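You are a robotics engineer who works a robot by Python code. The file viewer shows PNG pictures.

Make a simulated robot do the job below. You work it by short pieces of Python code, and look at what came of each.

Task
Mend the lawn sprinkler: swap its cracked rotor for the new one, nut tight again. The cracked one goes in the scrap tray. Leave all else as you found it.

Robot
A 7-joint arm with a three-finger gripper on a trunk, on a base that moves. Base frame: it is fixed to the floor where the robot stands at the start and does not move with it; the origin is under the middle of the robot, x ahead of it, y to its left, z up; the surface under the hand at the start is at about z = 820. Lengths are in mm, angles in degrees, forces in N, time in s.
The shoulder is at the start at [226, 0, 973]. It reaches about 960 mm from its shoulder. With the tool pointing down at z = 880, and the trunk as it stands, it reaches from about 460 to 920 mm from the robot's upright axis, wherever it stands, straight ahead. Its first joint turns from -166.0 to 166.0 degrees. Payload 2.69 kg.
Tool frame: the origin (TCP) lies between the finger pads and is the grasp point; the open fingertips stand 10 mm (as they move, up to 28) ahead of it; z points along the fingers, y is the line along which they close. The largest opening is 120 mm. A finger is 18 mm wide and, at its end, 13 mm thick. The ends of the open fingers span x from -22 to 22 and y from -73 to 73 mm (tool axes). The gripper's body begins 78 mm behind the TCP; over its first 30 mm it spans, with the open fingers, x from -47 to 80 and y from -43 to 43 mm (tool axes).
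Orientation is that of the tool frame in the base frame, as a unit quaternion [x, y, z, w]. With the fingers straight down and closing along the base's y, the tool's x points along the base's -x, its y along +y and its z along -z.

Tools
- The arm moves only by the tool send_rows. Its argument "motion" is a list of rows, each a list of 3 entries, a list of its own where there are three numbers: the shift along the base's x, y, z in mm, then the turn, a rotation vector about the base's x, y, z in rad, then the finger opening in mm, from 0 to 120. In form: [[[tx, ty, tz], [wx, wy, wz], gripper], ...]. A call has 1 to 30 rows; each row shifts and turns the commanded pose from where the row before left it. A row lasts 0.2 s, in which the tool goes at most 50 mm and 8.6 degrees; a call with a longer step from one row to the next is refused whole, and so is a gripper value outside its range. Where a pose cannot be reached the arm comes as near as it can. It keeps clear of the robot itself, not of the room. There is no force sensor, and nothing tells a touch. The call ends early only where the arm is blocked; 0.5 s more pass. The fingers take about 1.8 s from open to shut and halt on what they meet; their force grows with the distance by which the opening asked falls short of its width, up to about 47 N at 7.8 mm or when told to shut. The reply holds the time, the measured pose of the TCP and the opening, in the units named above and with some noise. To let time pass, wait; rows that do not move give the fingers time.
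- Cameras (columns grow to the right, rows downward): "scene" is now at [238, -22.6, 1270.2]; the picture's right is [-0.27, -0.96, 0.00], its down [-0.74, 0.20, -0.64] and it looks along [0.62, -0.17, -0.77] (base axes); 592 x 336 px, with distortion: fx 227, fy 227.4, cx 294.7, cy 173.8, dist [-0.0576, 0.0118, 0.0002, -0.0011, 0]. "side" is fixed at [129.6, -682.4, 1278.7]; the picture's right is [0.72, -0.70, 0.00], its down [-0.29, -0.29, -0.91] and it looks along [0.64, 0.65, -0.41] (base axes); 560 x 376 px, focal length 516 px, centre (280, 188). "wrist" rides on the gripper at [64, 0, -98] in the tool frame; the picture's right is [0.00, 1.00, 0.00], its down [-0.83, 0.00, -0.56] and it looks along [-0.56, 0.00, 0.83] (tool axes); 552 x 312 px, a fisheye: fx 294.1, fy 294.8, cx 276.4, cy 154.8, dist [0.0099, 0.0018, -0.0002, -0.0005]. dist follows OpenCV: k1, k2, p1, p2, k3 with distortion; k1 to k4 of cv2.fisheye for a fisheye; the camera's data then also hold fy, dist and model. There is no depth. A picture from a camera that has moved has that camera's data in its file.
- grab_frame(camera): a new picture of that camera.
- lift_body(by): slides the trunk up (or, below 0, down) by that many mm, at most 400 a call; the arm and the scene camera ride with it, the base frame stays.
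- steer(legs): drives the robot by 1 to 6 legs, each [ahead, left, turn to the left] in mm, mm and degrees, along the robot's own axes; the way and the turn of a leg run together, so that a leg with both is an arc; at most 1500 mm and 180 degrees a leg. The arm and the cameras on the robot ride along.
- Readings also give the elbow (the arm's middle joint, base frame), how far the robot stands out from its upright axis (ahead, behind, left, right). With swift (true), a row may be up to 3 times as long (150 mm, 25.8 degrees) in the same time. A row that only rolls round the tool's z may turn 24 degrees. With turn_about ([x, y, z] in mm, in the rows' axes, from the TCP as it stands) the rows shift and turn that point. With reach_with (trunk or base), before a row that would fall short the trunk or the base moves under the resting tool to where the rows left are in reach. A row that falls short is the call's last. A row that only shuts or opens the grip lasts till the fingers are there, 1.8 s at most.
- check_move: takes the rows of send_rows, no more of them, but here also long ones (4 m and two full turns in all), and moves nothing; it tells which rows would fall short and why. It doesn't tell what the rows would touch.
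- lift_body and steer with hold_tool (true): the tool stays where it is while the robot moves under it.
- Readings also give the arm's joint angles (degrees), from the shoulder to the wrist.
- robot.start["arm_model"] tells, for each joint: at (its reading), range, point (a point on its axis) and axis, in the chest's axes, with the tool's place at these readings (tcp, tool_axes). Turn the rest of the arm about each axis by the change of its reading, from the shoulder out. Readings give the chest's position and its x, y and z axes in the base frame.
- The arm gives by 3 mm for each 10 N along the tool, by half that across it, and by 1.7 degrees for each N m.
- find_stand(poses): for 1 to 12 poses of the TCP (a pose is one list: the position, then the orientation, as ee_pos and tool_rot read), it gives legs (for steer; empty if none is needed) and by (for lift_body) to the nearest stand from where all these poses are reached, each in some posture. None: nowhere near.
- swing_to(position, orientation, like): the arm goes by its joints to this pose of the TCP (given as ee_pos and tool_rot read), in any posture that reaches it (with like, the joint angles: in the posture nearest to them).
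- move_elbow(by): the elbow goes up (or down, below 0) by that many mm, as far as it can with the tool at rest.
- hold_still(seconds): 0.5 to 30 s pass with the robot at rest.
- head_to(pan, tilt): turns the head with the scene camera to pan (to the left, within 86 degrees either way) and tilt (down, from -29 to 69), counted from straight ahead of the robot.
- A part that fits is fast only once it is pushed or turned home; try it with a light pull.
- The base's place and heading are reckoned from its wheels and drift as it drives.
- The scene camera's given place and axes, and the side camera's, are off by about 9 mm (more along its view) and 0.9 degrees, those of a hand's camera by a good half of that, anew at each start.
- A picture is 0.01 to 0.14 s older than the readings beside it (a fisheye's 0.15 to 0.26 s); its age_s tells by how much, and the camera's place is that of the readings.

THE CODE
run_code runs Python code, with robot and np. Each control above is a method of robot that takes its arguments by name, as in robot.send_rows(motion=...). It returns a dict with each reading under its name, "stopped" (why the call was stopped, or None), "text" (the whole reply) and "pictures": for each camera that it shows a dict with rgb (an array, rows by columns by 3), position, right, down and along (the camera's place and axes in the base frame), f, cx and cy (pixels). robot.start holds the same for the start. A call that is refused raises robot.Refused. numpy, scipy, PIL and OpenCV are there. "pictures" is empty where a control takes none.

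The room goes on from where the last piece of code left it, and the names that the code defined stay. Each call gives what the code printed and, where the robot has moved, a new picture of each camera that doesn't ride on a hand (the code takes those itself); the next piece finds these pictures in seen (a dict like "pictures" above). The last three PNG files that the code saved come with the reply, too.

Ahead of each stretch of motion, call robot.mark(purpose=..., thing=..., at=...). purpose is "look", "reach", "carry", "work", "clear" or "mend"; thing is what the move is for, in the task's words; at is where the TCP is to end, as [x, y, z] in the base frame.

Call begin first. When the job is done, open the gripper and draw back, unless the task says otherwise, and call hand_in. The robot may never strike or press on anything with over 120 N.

Request:
begin()

```text
The code runs in /workdir/runs/start0.
time_s: 0.0
ee_pos: [452.2, -206.6, 1052.4]
tool_rot: [0.0, 1.0, -0.001, 0.0]
gripper_width: 120.1
joint angles: [-23.2, 110.9, 48.4, 116.6, 49.5, 113.3, 69.9]
elbow: [539.5, 103.4, 1123.7]
trunk travel left (down, up): [-550.0, 63.0]
robot x, y, heading: [1.6, 0.3, -0.0]
stands out: [613.0, 306.0, 306.0, 306.0]
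chest position: [125.2, -0.4, 972.9]
chest axes: [[1.0, 0.0, 0.0], [0.0, 1.0, 0.0], [0.0, 0.0, 1.0]]
head pan, tilt: [-15.5, 50.1]
at 0 s; pictures: scene, side
```

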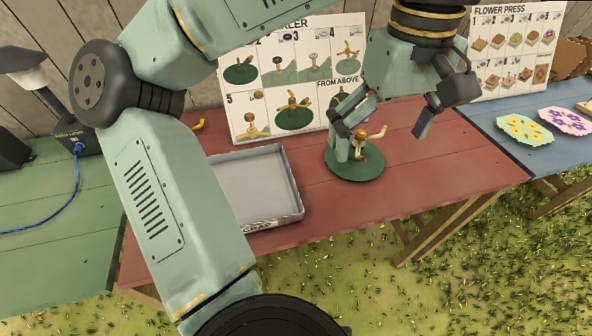

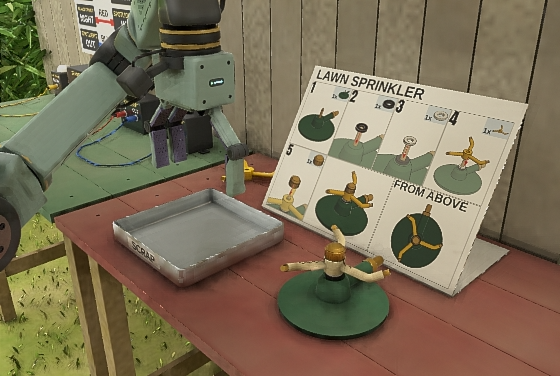

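```python
import numpy as np, cv2
from PIL import Image
print(robot.start.keys())
for k,v in robot.start.items():
    if k not in ('pictures','text'): print(k, v)
def save(p,name,scale=2,crop=None):
    im=p['rgb']
    if crop: im=im[crop[1]:crop[3],crop[0]:crop[2]]
    im=cv2.resize(im,None,fx=scale,fy=scale,interpolation=cv2.INTER_CUBIC)
    Image.fromarray(im).save(name)
w=robot.grab_frame(camera='wrist')
print(w.keys())
pw=w['pictures']['wrist']
print({k:v for k,v in pw.items() if k!='rgb'})
save(pw,'w.png',2)
s=robot.grab_frame(camera='side')['pictures']['side']
print({k:v for k,v in s.items() if k!='rgb'})
save(s,'s.png',4,(250,50,540,350))
sc=robot.grab_frame(camera='scene')['pictures']['scene']
print({k:v for k,v in sc.items() if k!='rgb'})
save(sc,'sc.png',4,(160,0,460,250))
```

```text
dict_keys(['stopped', 'text', 'time_s', 'ee_pos', 'tool_rot', 'gripper_width', 'joint angles', 'elbow', 'trunk travel left (down, up)', 'robot x, y, heading', 'stands out', 'chest position', 'chest axes', 'head pan, tilt', 'pictures', 'arm_model'])
stopped None
time_s 0.0
ee_pos [452.2, -206.6, 1052.4]
tool_rot [0.0, 1.0, -0.001, 0.0]
gripper_width 120.1
joint angles [-23.2, 110.9, 48.4, 116.6, 49.5, 113.3, 69.9]
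elbow [539.5, 103.4, 1123.7]
trunk travel left (down, up) [-550.0, 63.0]
robot x, y, heading [1.6, 0.3, -0.0]
stands out [613.0, 306.0, 306.0, 306.0]
chest position [125.2, -0.4, 972.9]
chest axes [[1.0, 0.0, 0.0], [0.0, 1.0, 0.0], [0.0, 0.0, 1.0]]
head pan, tilt [-15.5, 50.1]
arm_model {'at': [-23.21, 110.91, 48.35, 116.56, 49.48, 113.28, 69.94], 'range': [[-164.0, 164.0], [-66.0, 124.0], [-147.0, 147.0], [2.0, 147.0], [-164.0, 164.0], [-115.0, 115.0], [-172.0, 172.0]], 'point': [[100.0, 0.0, 100.0], [100.0, 0.0, 0.0], [192.7, 39.8, 38.5], [411.8, 105.0, 150.4], [403.7, 4.9, 217.0], [326.5, -206.2, 313.9], [326.5, -206.2, 243.9]], 'axis': [[0.0, 0.0, -1.0], [0.3941, -0.9191, 0.0], [0.8586, 0.3681, 0.3569], [0.507, -0.5057, -0.698], [-0.3155, -0.8625, 0.3957], [0.9391, -0.3435, 0.0001], [-0.0001, -0.0005, -1.0]], 'slides': [False, False, False, False, False, False, False], 'tcp': [326.5, -206.3, 78.5], 'tool_axes': [[-1.0, 0.0006, 0.0001], [0.0006, 1.0, -0.0005], [-0.0001, -0.0005, -1.0]]}
dict_keys(['stopped', 'text', 'taken', 'pictures'])
{'position': array([ 388.2, -206.1, 1149.7]), 'right': array([-0.0042,  1.    , -0.    ]), 'down': array([0.831 , 0.0035, 0.5563]), 'along': array([ 0.5563,  0.0023, -0.831 ]), 'f': 294.1, 'cx': 276.4, 'cy': 154.8, 'fy': 294.8, 'dist': array([ 0.0099,  0.0018, -0.0002, -0.0005]), 'model': 'fisheye', 'age_s': 0.223}
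{'position': array([ 129.6, -682.4, 1278.7]), 'right': array([ 0.7161, -0.698 ,  0.    ]), 'down': array([-0.2868, -0.2942, -0.9117]), 'along': array([ 0.6364,  0.6528, -0.4108]), 'f': 516.5, 'cx': 280.0, 'cy': 188.0, 'age_s': 0.099}
{'position': array([ 238. ,  -22.6, 1270.2]), 'right': array([-0.2666, -0.9638,  0.    ]), 'down': array([-0.7398,  0.2047, -0.641 ]), 'along': array([ 0.6178, -0.1709, -0.7676]), 'f': 227.0, 'cx': 294.7, 'cy': 173.8, 'fy': 227.4, 'dist': array([-0.0576,  0.0118,  0.0002, -0.0011,  0.    ]), 'model': 'radial', 'age_s': 0.019}
at 0 s; pictures: w.png, s.png, sc.png
```

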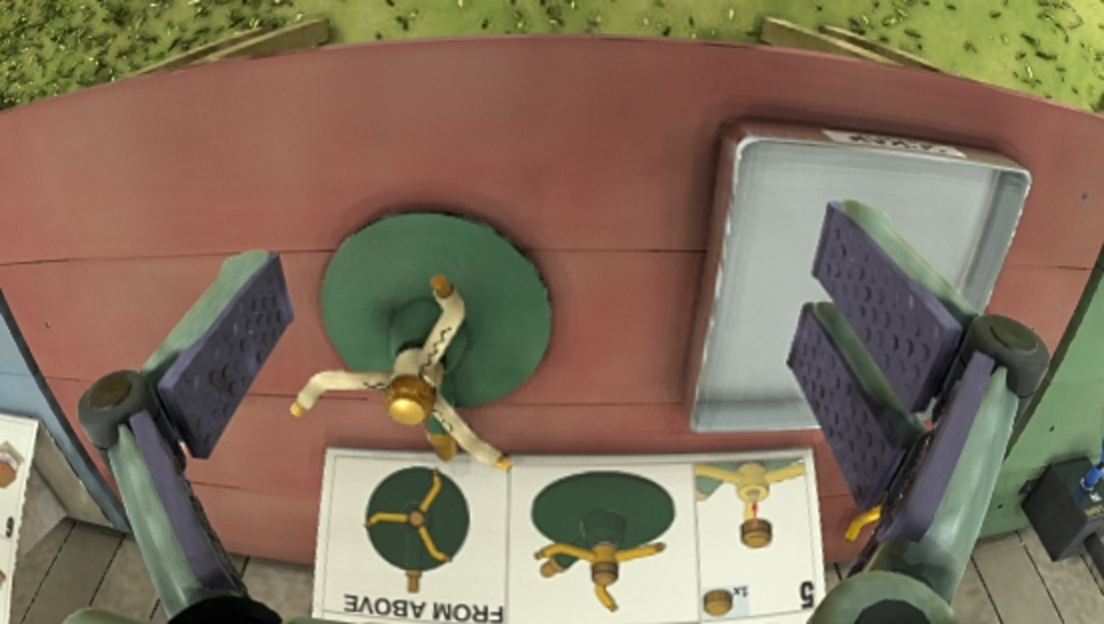

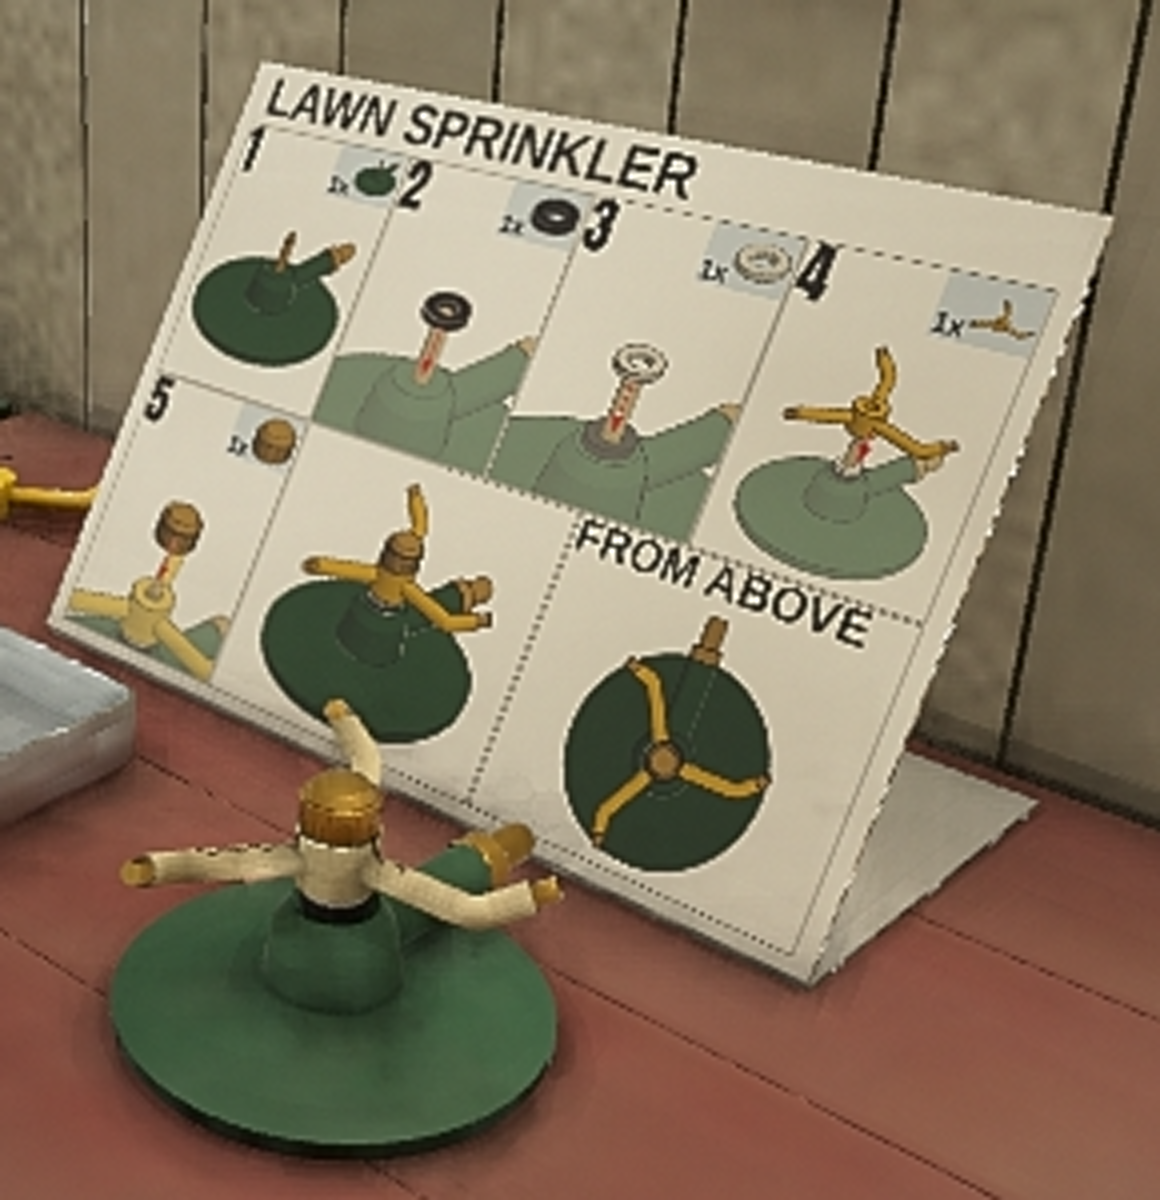

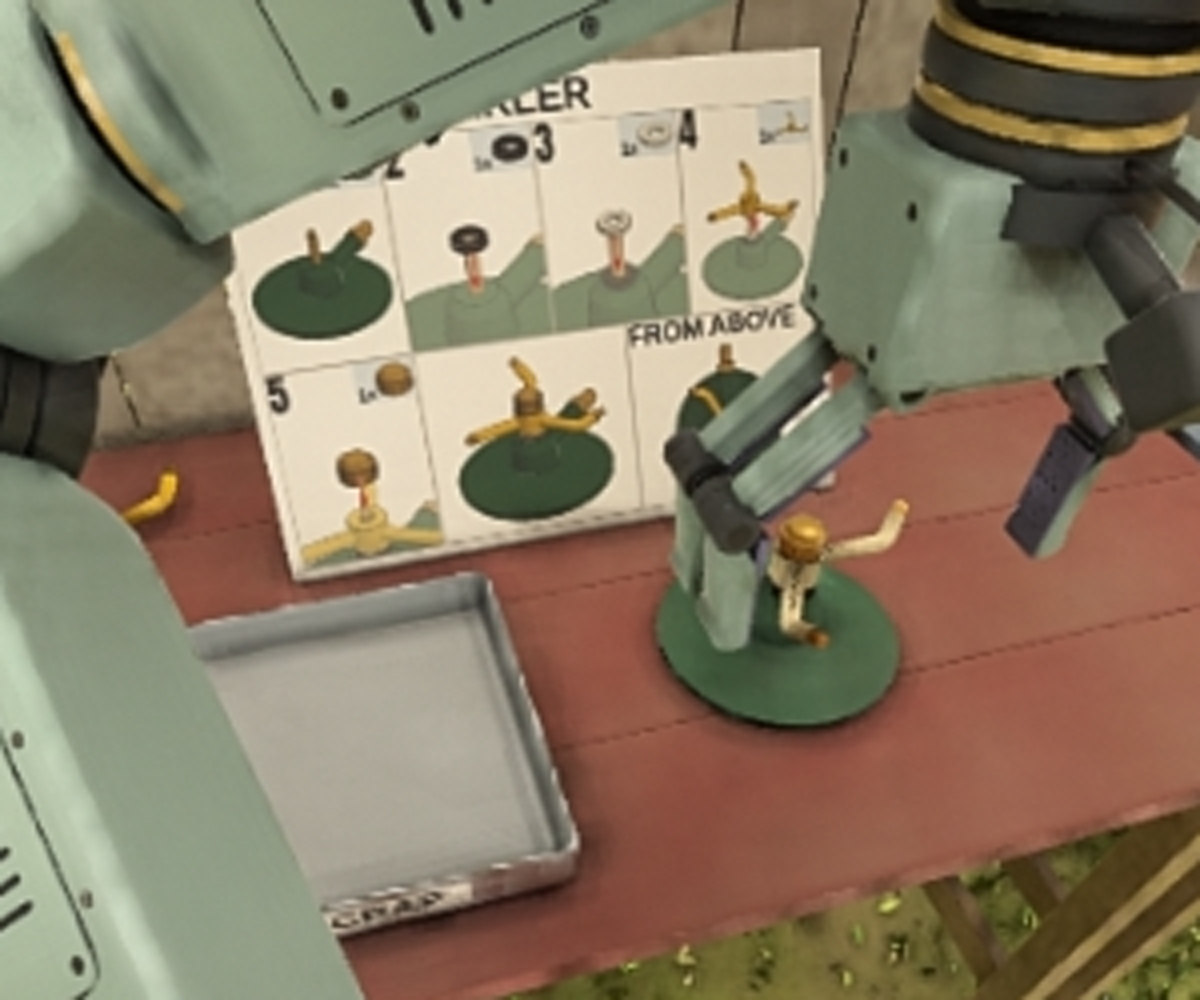

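```python
from scipy.spatial.transform import Rotation as R
def grab(cam,n=6):
    ps=[robot.grab_frame(camera=cam)['pictures'][cam] for _ in range(n)]
    p=dict(ps[-1]); p['rgb']=np.mean([q['rgb'].astype(float) for q in ps],0).round().astype(np.uint8)
    for k in ('position','right','down','along'):
        p[k]=np.mean([q[k] for q in ps],0)
    return p
def Kof(p): return np.array([[p['f'],0,p['cx']],[0,p.get('fy',p['f']),p['cy']],[0,0,1.]])
def Rof(p): return np.array([p['right'],p['down'],p['along']],float)
def ray(p,u,v):
    K=Kof(p); pt=np.array([[[u,v]]],float)
    m=p.get('model')
    if m=='fisheye': x=cv2.fisheye.undistortPoints(pt,K,np.array(p['dist'],float).reshape(4,1))[0,0]
    elif m=='radial': x=cv2.undistortPoints(pt,K,np.array(p['dist'],float))[0,0]
    else: x=np.array([(u-K[0,2])/K[0,0],(v-K[1,2])/K[1,1]])
    d=Rof(p).T@np.array([x[0],x[1],1.]); return np.array(p['position'],float),d/np.linalg.norm(d)
def proj(p,P):
    P=np.atleast_2d(np.array(P,float)); X=(Rof(p)@(P-p['position']).T).T
    K=Kof(p); m=p.get('model')
    if m=='fisheye': return cv2.fisheye.projectPoints(X.reshape(-1,1,3),np.zeros(3),np.zeros(3),K,np.array(p['dist'],float).reshape(4,1))[0].reshape(-1,2)
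    d=np.array(p['dist'],float) if m=='radial' else np.zeros(5)
    return cv2.projectPoints(X.reshape(-1,1,3),np.zeros(3),np.zeros(3),K,d)[0].reshape(-1,2)
def onz(p,u,v,z):
    o,d=ray(p,u,v); return o+d*(z-o[2])/d[2]
def tri(obs):
    A=np.zeros((3,3));b=np.zeros(3);rs=[]
    for p,u,v in obs:
        o,d=ray(p,u,v); M=np.eye(3)-np.outer(d,d); A+=M;b+=M@o; rs.append((o,M))
    X=np.linalg.solve(A,b); return X.round(1),[round(float(np.linalg.norm(M@(X-o))),1) for o,M in rs]
def zoom(p,name,crop,scale=8,pts=None,grid=10):
    x0,y0,x1,y1=crop
    im=cv2.resize(p['rgb'][y0:y1,x0:x1],None,fx=scale,fy=scale,interpolation=cv2.INTER_CUBIC).copy()
    if grid:
        for x in range((x0//grid+1)*grid,x1,grid):
            X=int((x-x0+.5)*scale); cv2.line(im,(X,0),(X,8),(255,255,0),1); cv2.putText(im,str(x),(X-12,20),0,0.4,(255,255,0),1)
        for y in range((y0//grid+1)*grid,y1,grid):
            Y=int((y-y0+.5)*scale); cv2.line(im,(0,Y),(8,Y),(255,255,0),1); cv2.putText(im,str(y),(10,Y+4),0,0.4,(255,255,0),1)
    if pts is not None:
        for u,v in pts: cv2.circle(im,(int((u-x0+.5)*scale),int((v-y0+.5)*scale)),1,(0,255,255),-1)
    Image.fromarray(im).save(name)
W0=grab('wrist');S0=grab('side');C0=grab('scene')
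zoom(W0,'w.png',(135,95,295,245),7)
zoom(S0,'s.png',(265,215,405,350),8)
zoom(C0,'sc.png',(315,110,400,190),12)
```

```text
at 0 s; pictures: w.png, s.png, sc.png
```

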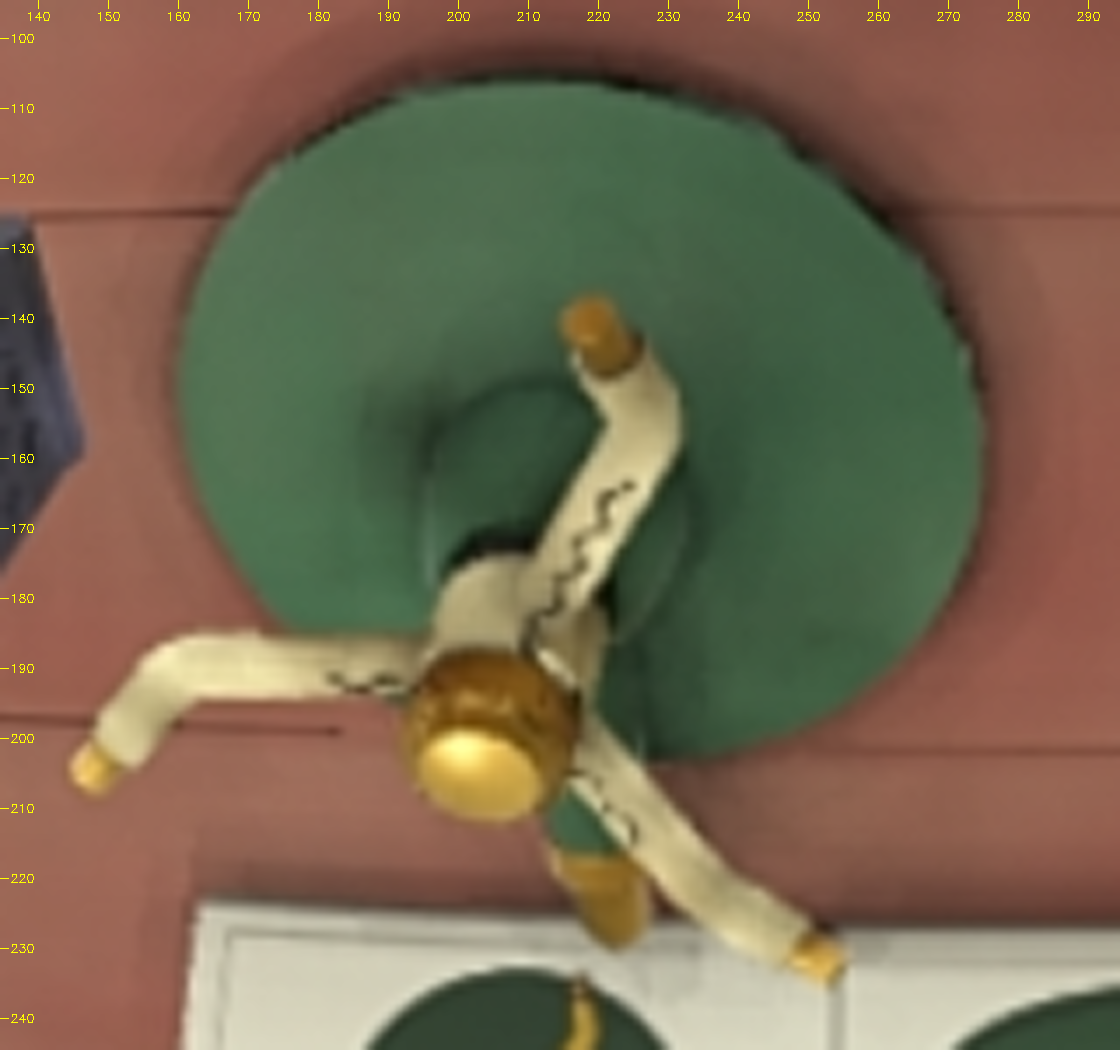

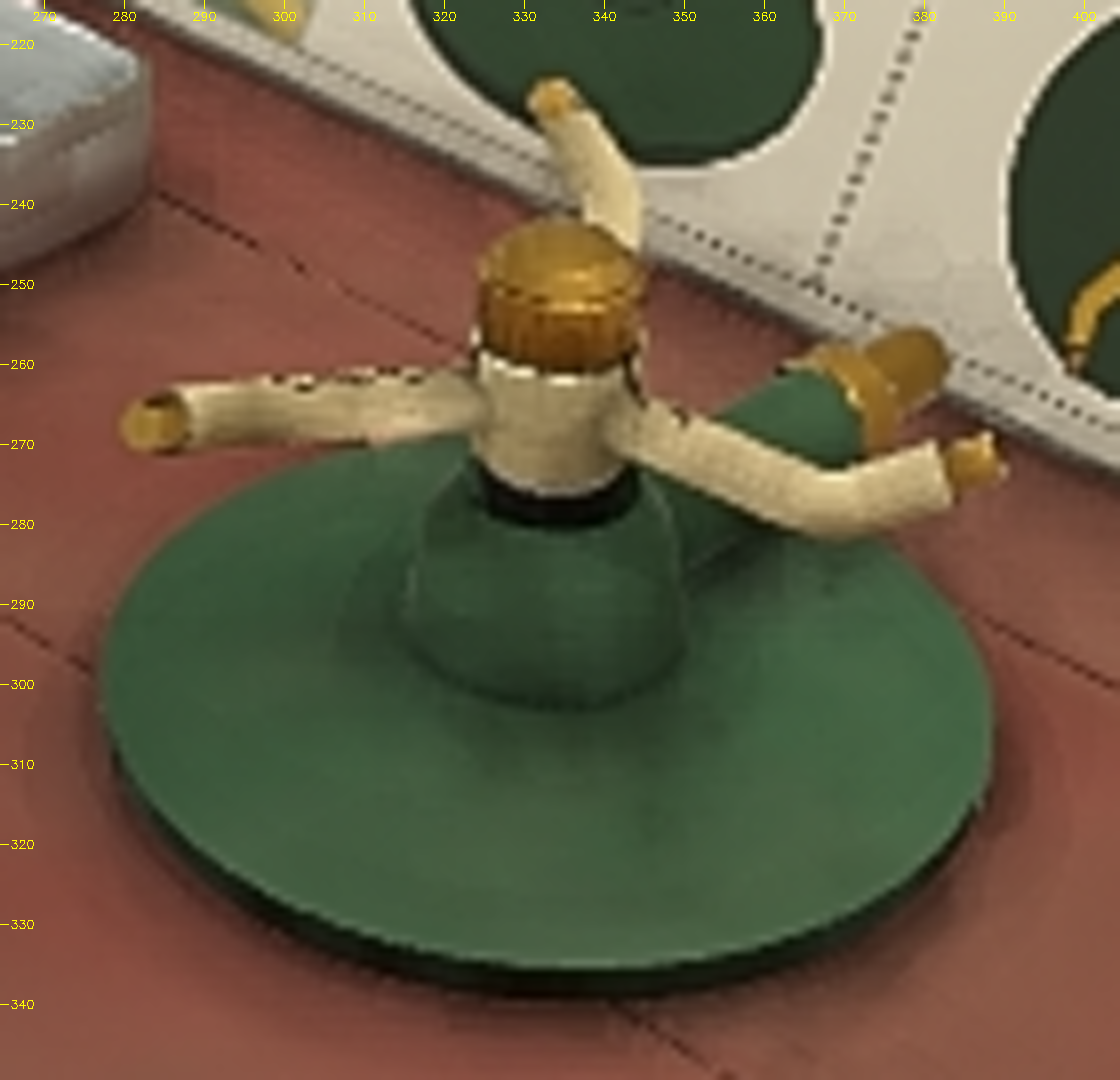

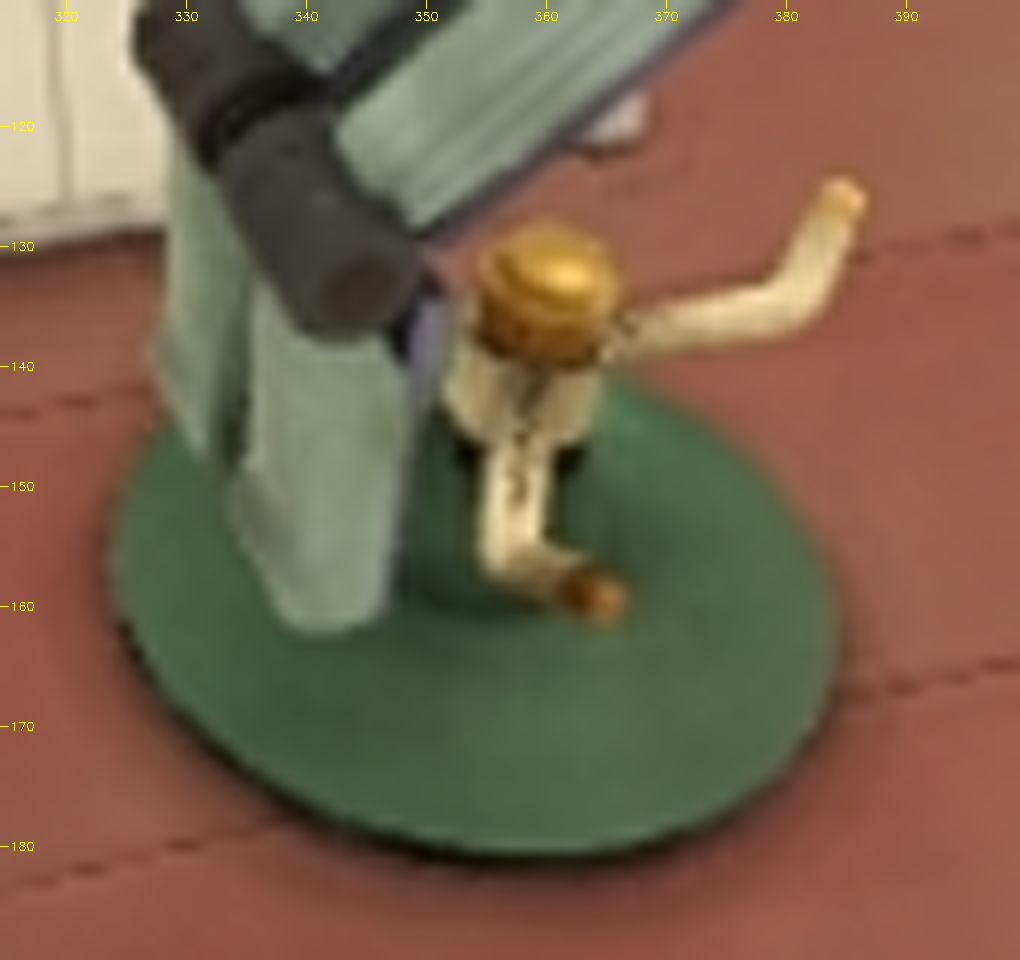

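```python
print('nut top',tri([(W0,203,204.5),(S0,334.7,246.5),(C0,360.6,131.8)]))
print(tri([(W0,203,204.5),(S0,334.7,246.5)]),tri([(W0,203,204.5),(C0,360.6,131.8)]),tri([(S0,334.7,246.5),(C0,360.6,131.8)]))
print('tipA',tri([(W0,218.7,140),(S0,282.7,268),(C0,364.7,159.5)]))
print('tipB',tri([(W0,147,205),(S0,388,261.8),(C0,385,126)]))
print('tipC',tri([(W0,253,232),(S0,333,226)]))
# base rim circle
for nm,p,pts in (('W',W0,[(160,150),(170,121),(190,109),(212,106),(242,112),(266,133),(275,160),(265,187),(250,198),(232,203),(174,183)]),
                 ('S',S0,[(277.2,298),(285,316),(305,330),(337,335.5),(365,331),(383,318),(388.5,303),(380,287),(300,274)]),
                 ('C',C0,[(323.5,156),(328,168),(342,177.5),(360,180.5),(376,176),(384,162),(378,149)])):
    for z in (820,826,832):
        P=np.array([onz(p,u,v,z) for u,v in pts])[:,:2]
        A=np.c_[2*P,np.ones(len(P))]; s=np.linalg.lstsq(A,(P**2).sum(1),rcond=None)[0]
        r=np.sqrt(s[2]+s[0]**2+s[1]**2); print(nm,z,s[:2].round(1),r.round(1),(np.linalg.norm(P-s[:2],axis=1)-r).std().round(2))
zoom(W0,'w.png',(320,40,552,312),4,grid=20)
zoom(S0,'s.png',(100,130,320,300),5,grid=20)
zoom(C0,'sc.png',(150,90,320,240),6,grid=20)
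```

```text
nut top (array([ 614.7, -291.8,  911.4]), [3.5, 1.0, 3.1])
(array([ 618.8, -289.7,  908.5]), [0.1, 0.1]) (array([ 599. , -283.1,  926.9]), [1.6, 1.6]) (array([ 612.9, -294.1,  912.4]), [0.7, 0.7])
tipA (array([ 537.5, -266.9,  899.1]), [3.5, 1.7, 3.4])
tipB (array([ 626.9, -367.7,  908.8]), [4.9, 7.3, 5.2])
tipC (array([ 679.2, -235.4,  896.4]), [0.8, 0.8])
W 820 [ 617.9 -288.9] 82.3 0.55
W 826 [ 613.7 -287.4] 80.8 0.54
W 832 [ 609.5 -285.9] 79.3 0.53
S 820 [ 619.  -290.2] 80.1 0.71
S 826 [ 612.6 -295.3] 79.1 0.7
S 832 [ 606.2 -300.4] 78.0 0.69
C 820 [ 615.5 -295.3] 83.4 0.63
C 826 [ 610.5 -291.7] 82.3 0.63
C 832 [ 605.4 -288. ] 81.2 0.62
at 0 s; pictures: w.png, s.png, sc.png
```

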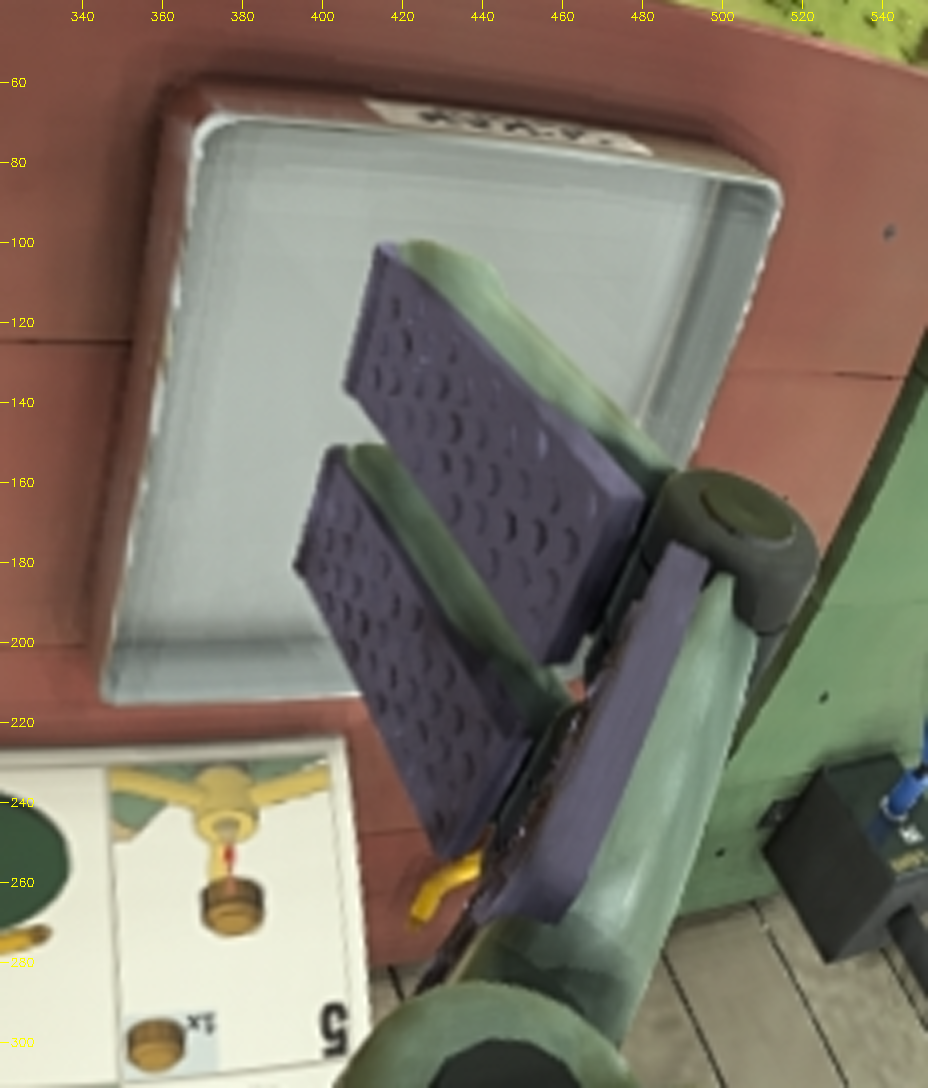

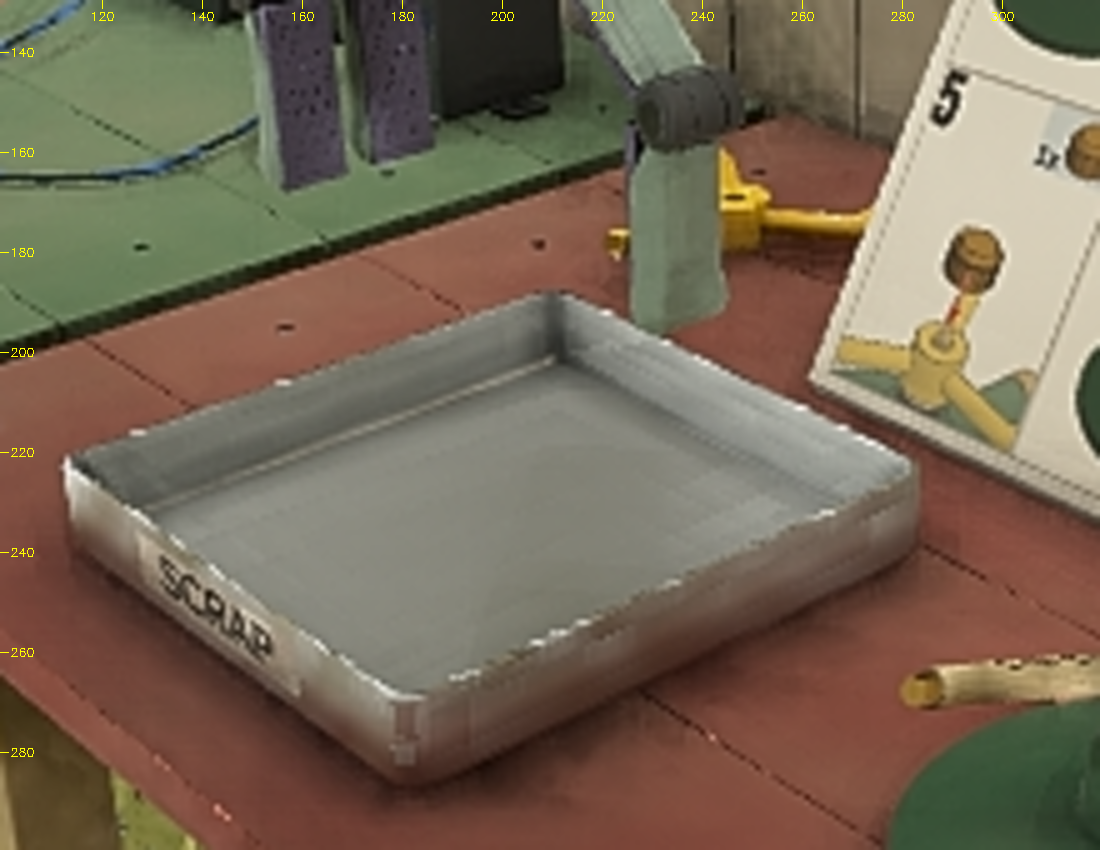

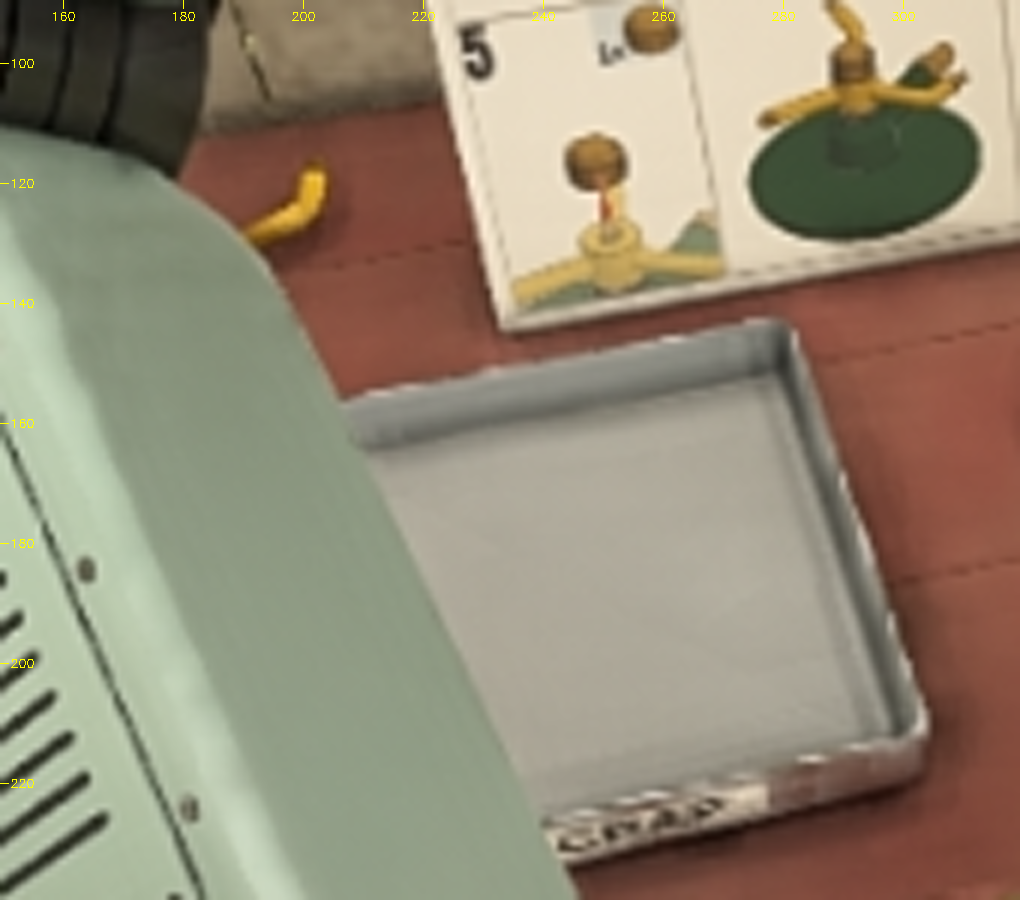

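```python
print('tray top NR',tri([(W0,368.5,69),(S0,180.5,269.5),(C0,303,211.5)]))
print('tray top FR',tri([(W0,345,214),(S0,282.5,222.5),(C0,280.5,143)]))
print('tray top NL',tri([(W0,514,86),(S0,112.5,222)]))
print('tray top FL',onz(S0,210.5,188,850))
print('card bottom L',tri([(W0,405,224),(S0,261.5,206),(C0,233,144)]))
print('card bottom R',tri([(W0,163,223.5),(S0,452,296.5)]))
print('card top R',tri([(S0,528,104),(C0,364.6,11.5)]))
for z in (820,835,845):print('hub',z,onz(S0,248,170,z).round(1), onz(S0,248,179,z).round(1), onz(S0,222,177,z).round(1))
print('tip new',tri([(W0,423.5,270),(C0,201.7,117)]))
print(onz(W0,423.5,270,845),onz(C0,201.7,117,845))
r=robot.hold_still.__doc__; print(r)
print(robot.start['text'])
```

```text
tray top NR (array([ 477.9, -106.3,  846.5]), [1.2, 4.0, 4.1])
tray top FR (array([ 694.5, -106.7,  848.5]), [3.1, 1.8, 1.9])
tray top NL (array([481.1, 111.5, 846.6]), [4.2, 4.2])
tray top FL [693.17344136  96.85988221 850.        ]
card bottom L (array([762.2,  22.9, 814. ]), [4.1, 2.5, 2.4])
card bottom R (array([ 759.8, -405.1,  813.2]), [0.4, 0.4])
card top R (array([ 899. , -408.9, 1086. ]), [3.8, 3.8])
hub 820 [858.2 172.4 820. ] [823.1 132.  820. ] [788.4 181.9 820. ]
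hub 835 [834.4 144.4 835. ] [800.4 105.4 835. ] [766.8 153.6 835. ]
hub 845 [818.5 125.8 845. ] [785.3  87.6 845. ] [752.5 134.8 845. ]
tip new (array([881.3, 101.9, 843.1]), [1.3, 1.3])
[875.82023196  98.97493454 845.        ] [880.81031306 101.54217843 845.        ]
None
time_s: 0.0
ee_pos: [452.2, -206.6, 1052.4]
tool_rot: [0.0, 1.0, -0.001, 0.0]
gripper_width: 120.1
joint angles: [-23.2, 110.9, 48.4, 116.6, 49.5, 113.3, 69.9]
elbow: [539.5, 103.4, 1123.7]
trunk travel left (down, up): [-550.0, 63.0]
robot x, y, heading: [1.6, 0.3, -0.0]
stands out: [613.0, 306.0, 306.0, 306.0]
chest position: [125.2, -0.4, 972.9]
chest axes: [[1.0, 0.0, 0.0], [0.0, 1.0, 0.0], [0.0, 0.0, 1.0]]
head pan, tilt: [-15.5, 50.1]
at 0 s; pictures: none, as the robot has not moved
```

```python
R0=R.from_quat([0,1,0,0])
def Rt(psi): return R.from_euler('z',psi,degrees=True)*R0
def yaw_of(q):
    x=R.from_quat(q).as_matrix()[:,0]; return np.degrees(np.arctan2(-x[1],-x[0]))
for a,b in ((-90,320),(-100,335),(-110,345),(-80,330)):
    rows=[[[163,-84,-130],[0,0,np.radians(a)],50]]+[[[0,0,0],[0,0,np.radians(b/10)],50] for _ in range(10)]
    r=robot.check_move(motion=rows); print(a,b,{k:v for k,v in r.items() if k not in('pictures',)})
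```

```text
-90 320 {'stopped': None, 'text': 'would fall short: row 1 (row 1: joint 6, 7 at its end (1 is at the shoulder); short by 13.0 mm and 5.0 degrees; another posture of the arm reaches the last pose; with reach_with the robot looks for a place from which the rows are in reach)', 'would fall short': 'row 1 (row 1: joint 6, 7 at its end (1 is at the shoulder); short by 13.0 mm and 5.0 degrees; another posture of the arm reaches the last pose; with reach_with the robot looks for a place from which the rows are in reach)'}
-100 335 {'stopped': None, 'text': 'would fall short: row 1, 2 (row 1: joint 6, 7 at its end (1 is at the shoulder); short by 30.0 mm and 13.0 degrees; another posture of the arm reaches the last pose; with reach_with the robot looks for a place from which the rows are in reach)', 'would fall short': 'row 1, 2 (row 1: joint 6, 7 at its end (1 is at the shoulder); short by 30.0 mm and 13.0 degrees; another posture of the arm reaches the last pose; with reach_with the robot looks for a place from which the rows are in reach)'}
-110 345 {'stopped': None, 'text': 'would fall short: row 1, 2 (row 1: joint 6, 7 at its end (1 is at the shoulder); short by 44.0 mm and 22.0 degrees; another posture of the arm reaches the last pose; with reach_with the robot looks for a place from which the rows are in reach)', 'would fall short': 'row 1, 2 (row 1: joint 6, 7 at its end (1 is at the shoulder); short by 44.0 mm and 22.0 degrees; another posture of the arm reaches the last pose; with reach_with the robot looks for a place from which the rows are in reach)'}
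-80 330 {'stopped': None, 'text': 'every row is in reach', 'every row is in reach': ''}
at 0 s; pictures: scene, side
```

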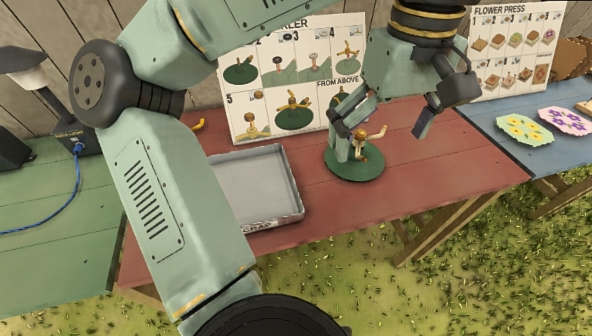

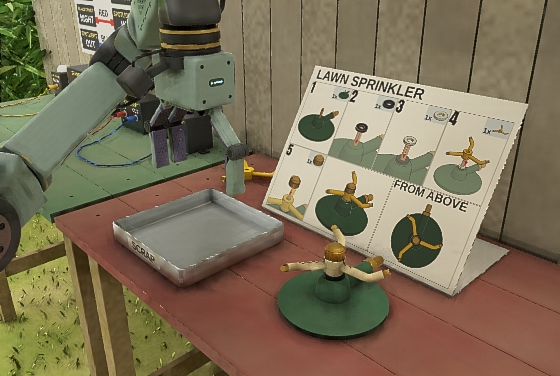

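```python
state={'p':np.array([452.2,-206.6,1052.4]),'psi':0.0,'g':120.}
log=[]
def plan(wps,vmax=38,wmax=8.0,ease=True,nmin=3,start=None,smooth=0):
    """wps: list of (pos,psi,grip). Eased rows through the waypoints (corners rounded by smooth)."""
    s=start or state
    pts=np.array([np.r_[s['p'],s['psi'],s['g']]]+[np.r_[p,a,g] for p,a,g in wps],float)
    seg=np.maximum(np.maximum(np.linalg.norm(np.diff(pts[:,:3],axis=0),axis=1)/vmax,np.abs(np.diff(pts[:,3]))/wmax),1e-3)
    T=np.r_[0,np.cumsum(seg)]
    n=max(nmin,int(np.ceil(T[-1]))+(2 if ease else 0))
    w=np.ones(n)
    if ease and n>=4: w[0]=w[-1]=0.35; w[1]=min(w[1],0.8); w[-2]=0.8 if n>4 else w[-2]
    t=np.cumsum(w)/w.sum()*T[-1]
    def at(t): return np.array([np.interp(t,T,pts[:,i]) for i in range(5)]).T
    Q=at(t)
    if smooth:
        for i,ti in enumerate(t):
            h=min(smooth,ti,T[-1]-ti)
            if h>0: Q[i]=at(np.linspace(ti-h,ti+h,21)).mean(0)
    Q=np.vstack([pts[0],Q]); D=np.diff(Q,axis=0)
    rows=[[[float(x) for x in d[:3]],[0.,0.,float(np.radians(d[3]))],float(np.clip(q[4],0,120))] for d,q in zip(D,Q[1:])]
    return rows
def send(rows,**kw):
    r=robot.send_rows(motion=rows,**kw)
    state['p']=state['p']+np.sum([x[0] for x in rows],0); state['psi']+=np.degrees(np.sum([x[1][2] for x in rows])); state['g']=rows[-1][2]
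    log.append(r)
    ax=R.from_quat(r['tool_rot']).as_matrix()[:,2]
    print('t',r['time_s'],'stop',r['stopped'],'pos',r['ee_pos'],'yaw',round(yaw_of(r['tool_rot']),1),'zaxis',ax.round(3),'g',r['gripper_width'],'q',r['joint angles'],'| cmd',state['p'].round(1),round(state['psi'],1))
    if 'short' in r['text'] or r['stopped']: print(r['text'])
    return r
def chk(rows):
    r=robot.check_move(motion=rows); print(len(rows),r['text']); return r
for z,a in ((985,-78),(985,-70),(970,-78),(960,-78)):
    rows=plan([([615,-290,z],a,48)]); chk(rows)
    chk(rows+[[[0,0,922-z],[0,0,np.radians(-78-a)],48]])
```

```text
12 every row is in reach
13 every row is in reach
11 every row is in reach
12 every row is in reach
12 every row is in reach
13 every row is in reach
12 every row is in reach
13 every row is in reach
at 0 s; pictures: scene, side
```

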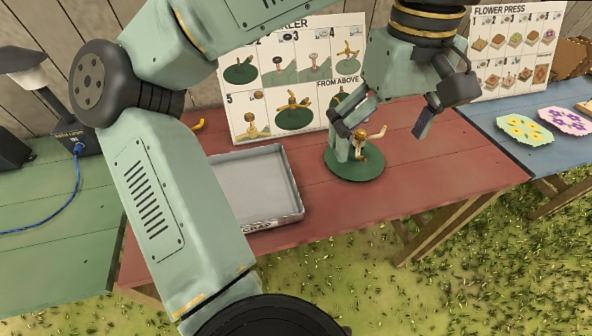

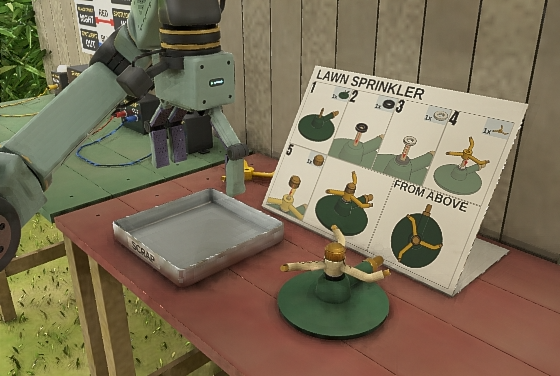

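```python
robot.mark(purpose='reach',thing='nut',at=[615,-290,922])
r1=send(plan([([615,-290,970],-76,46)]))
W1=grab('wrist');S1=grab('side');C1=grab('scene')
print({k:v for k,v in W1.items() if k!='rgb'})
save(W1,'w.png',2)
zoom(S1,'s.png',(265,130,405,300),7)
zoom(C1,'sc.png',(300,60,420,190),8)
```

```text
t 2.9 stop None pos [615.6, -289.5, 967.9] yaw -76.2 zaxis [-0.004  0.008 -1.   ] g 45.7 q [-13.0, 105.1, 69.2, 95.0, 72.0, 108.9, 168.4] | cmd [ 615. -290.  970.] -76.0
{'position': array([ 599.7, -227.4, 1067.2]), 'right': array([ 0.97  ,  0.2432, -0.0033]), 'down': array([ 0.2047, -0.809 ,  0.5509]), 'along': array([ 0.1313, -0.535 , -0.8345]), 'f': 294.1, 'cx': 276.4, 'cy': 154.8, 'fy': 294.8, 'dist': array([ 0.0099,  0.0018, -0.0002, -0.0005]), 'model': 'fisheye', 'age_s': 0.226}
at 3 s; pictures: scene, side, w.png, s.png, sc.png
```

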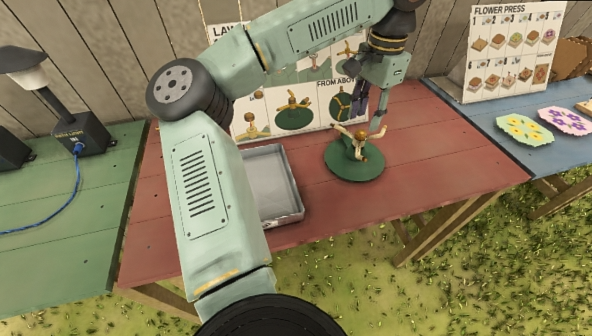

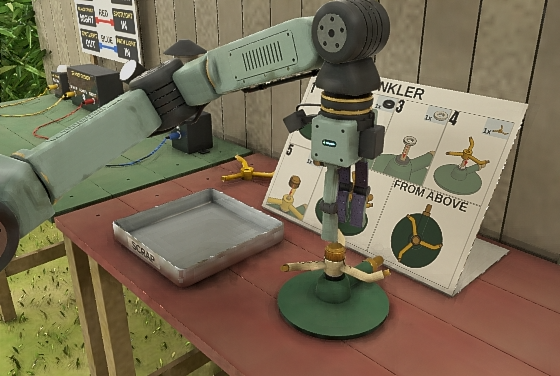

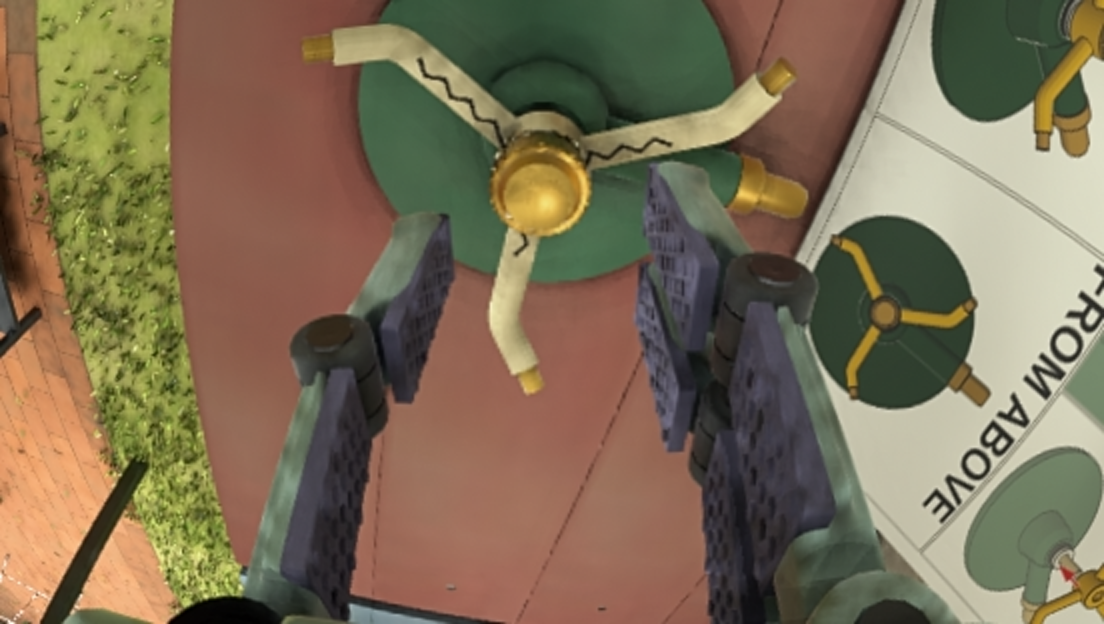

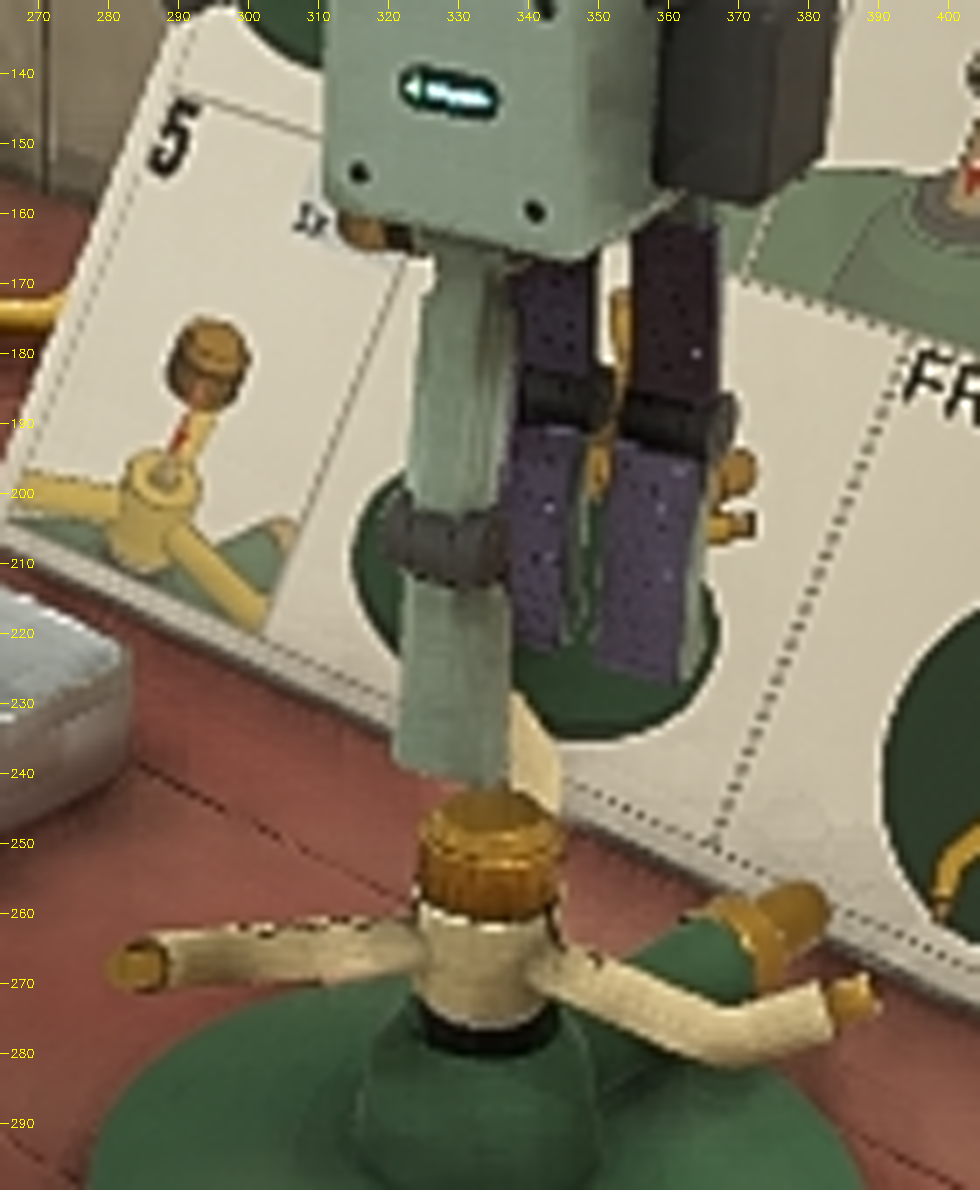

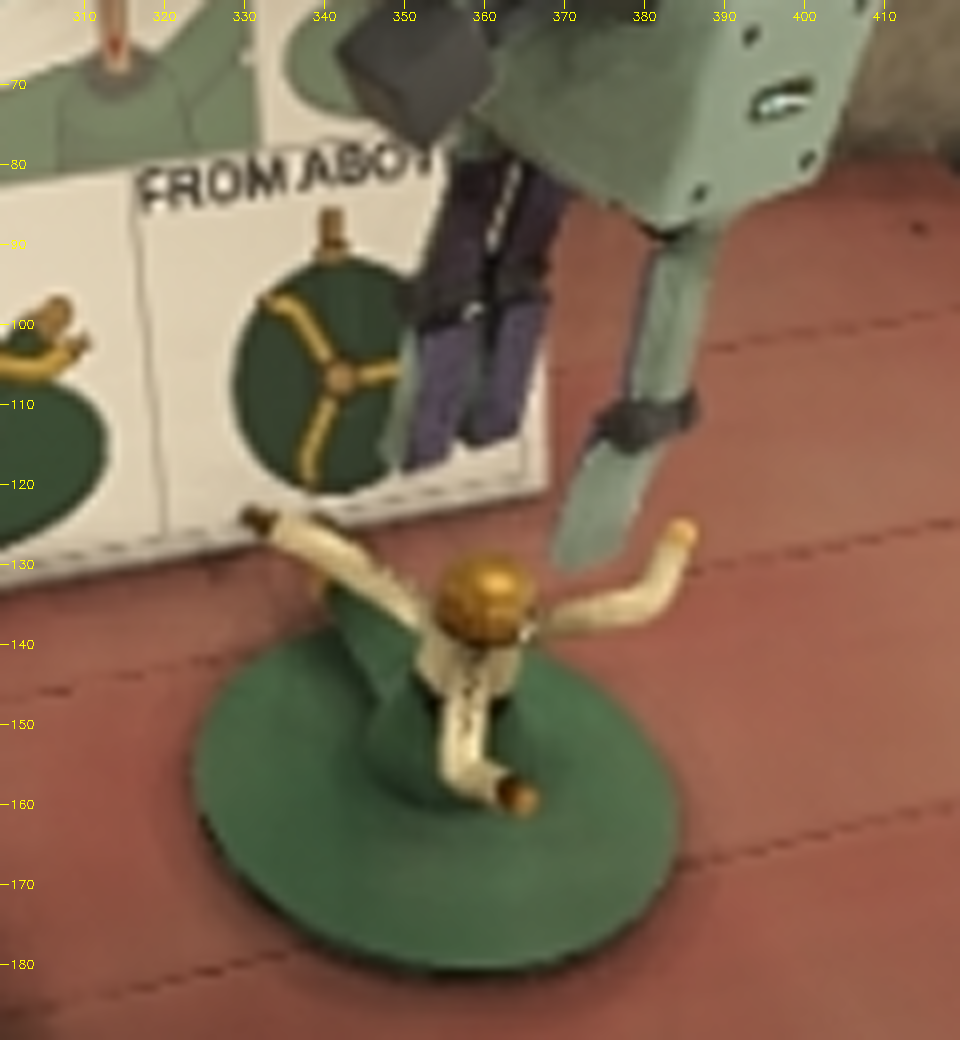

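```python
zoom(W1,'a.png',(235,25,365,135),9)
zoom(W1,'b.png',(180,95,370,235),6)
zoom(W1,'c.png',(140,0,420,130),4,grid=20)
print(r1['tool_rot'])
```

```text
[0.617, 0.787, 0.002, -0.004]
at 3 s; pictures: a.png, b.png, c.png
```

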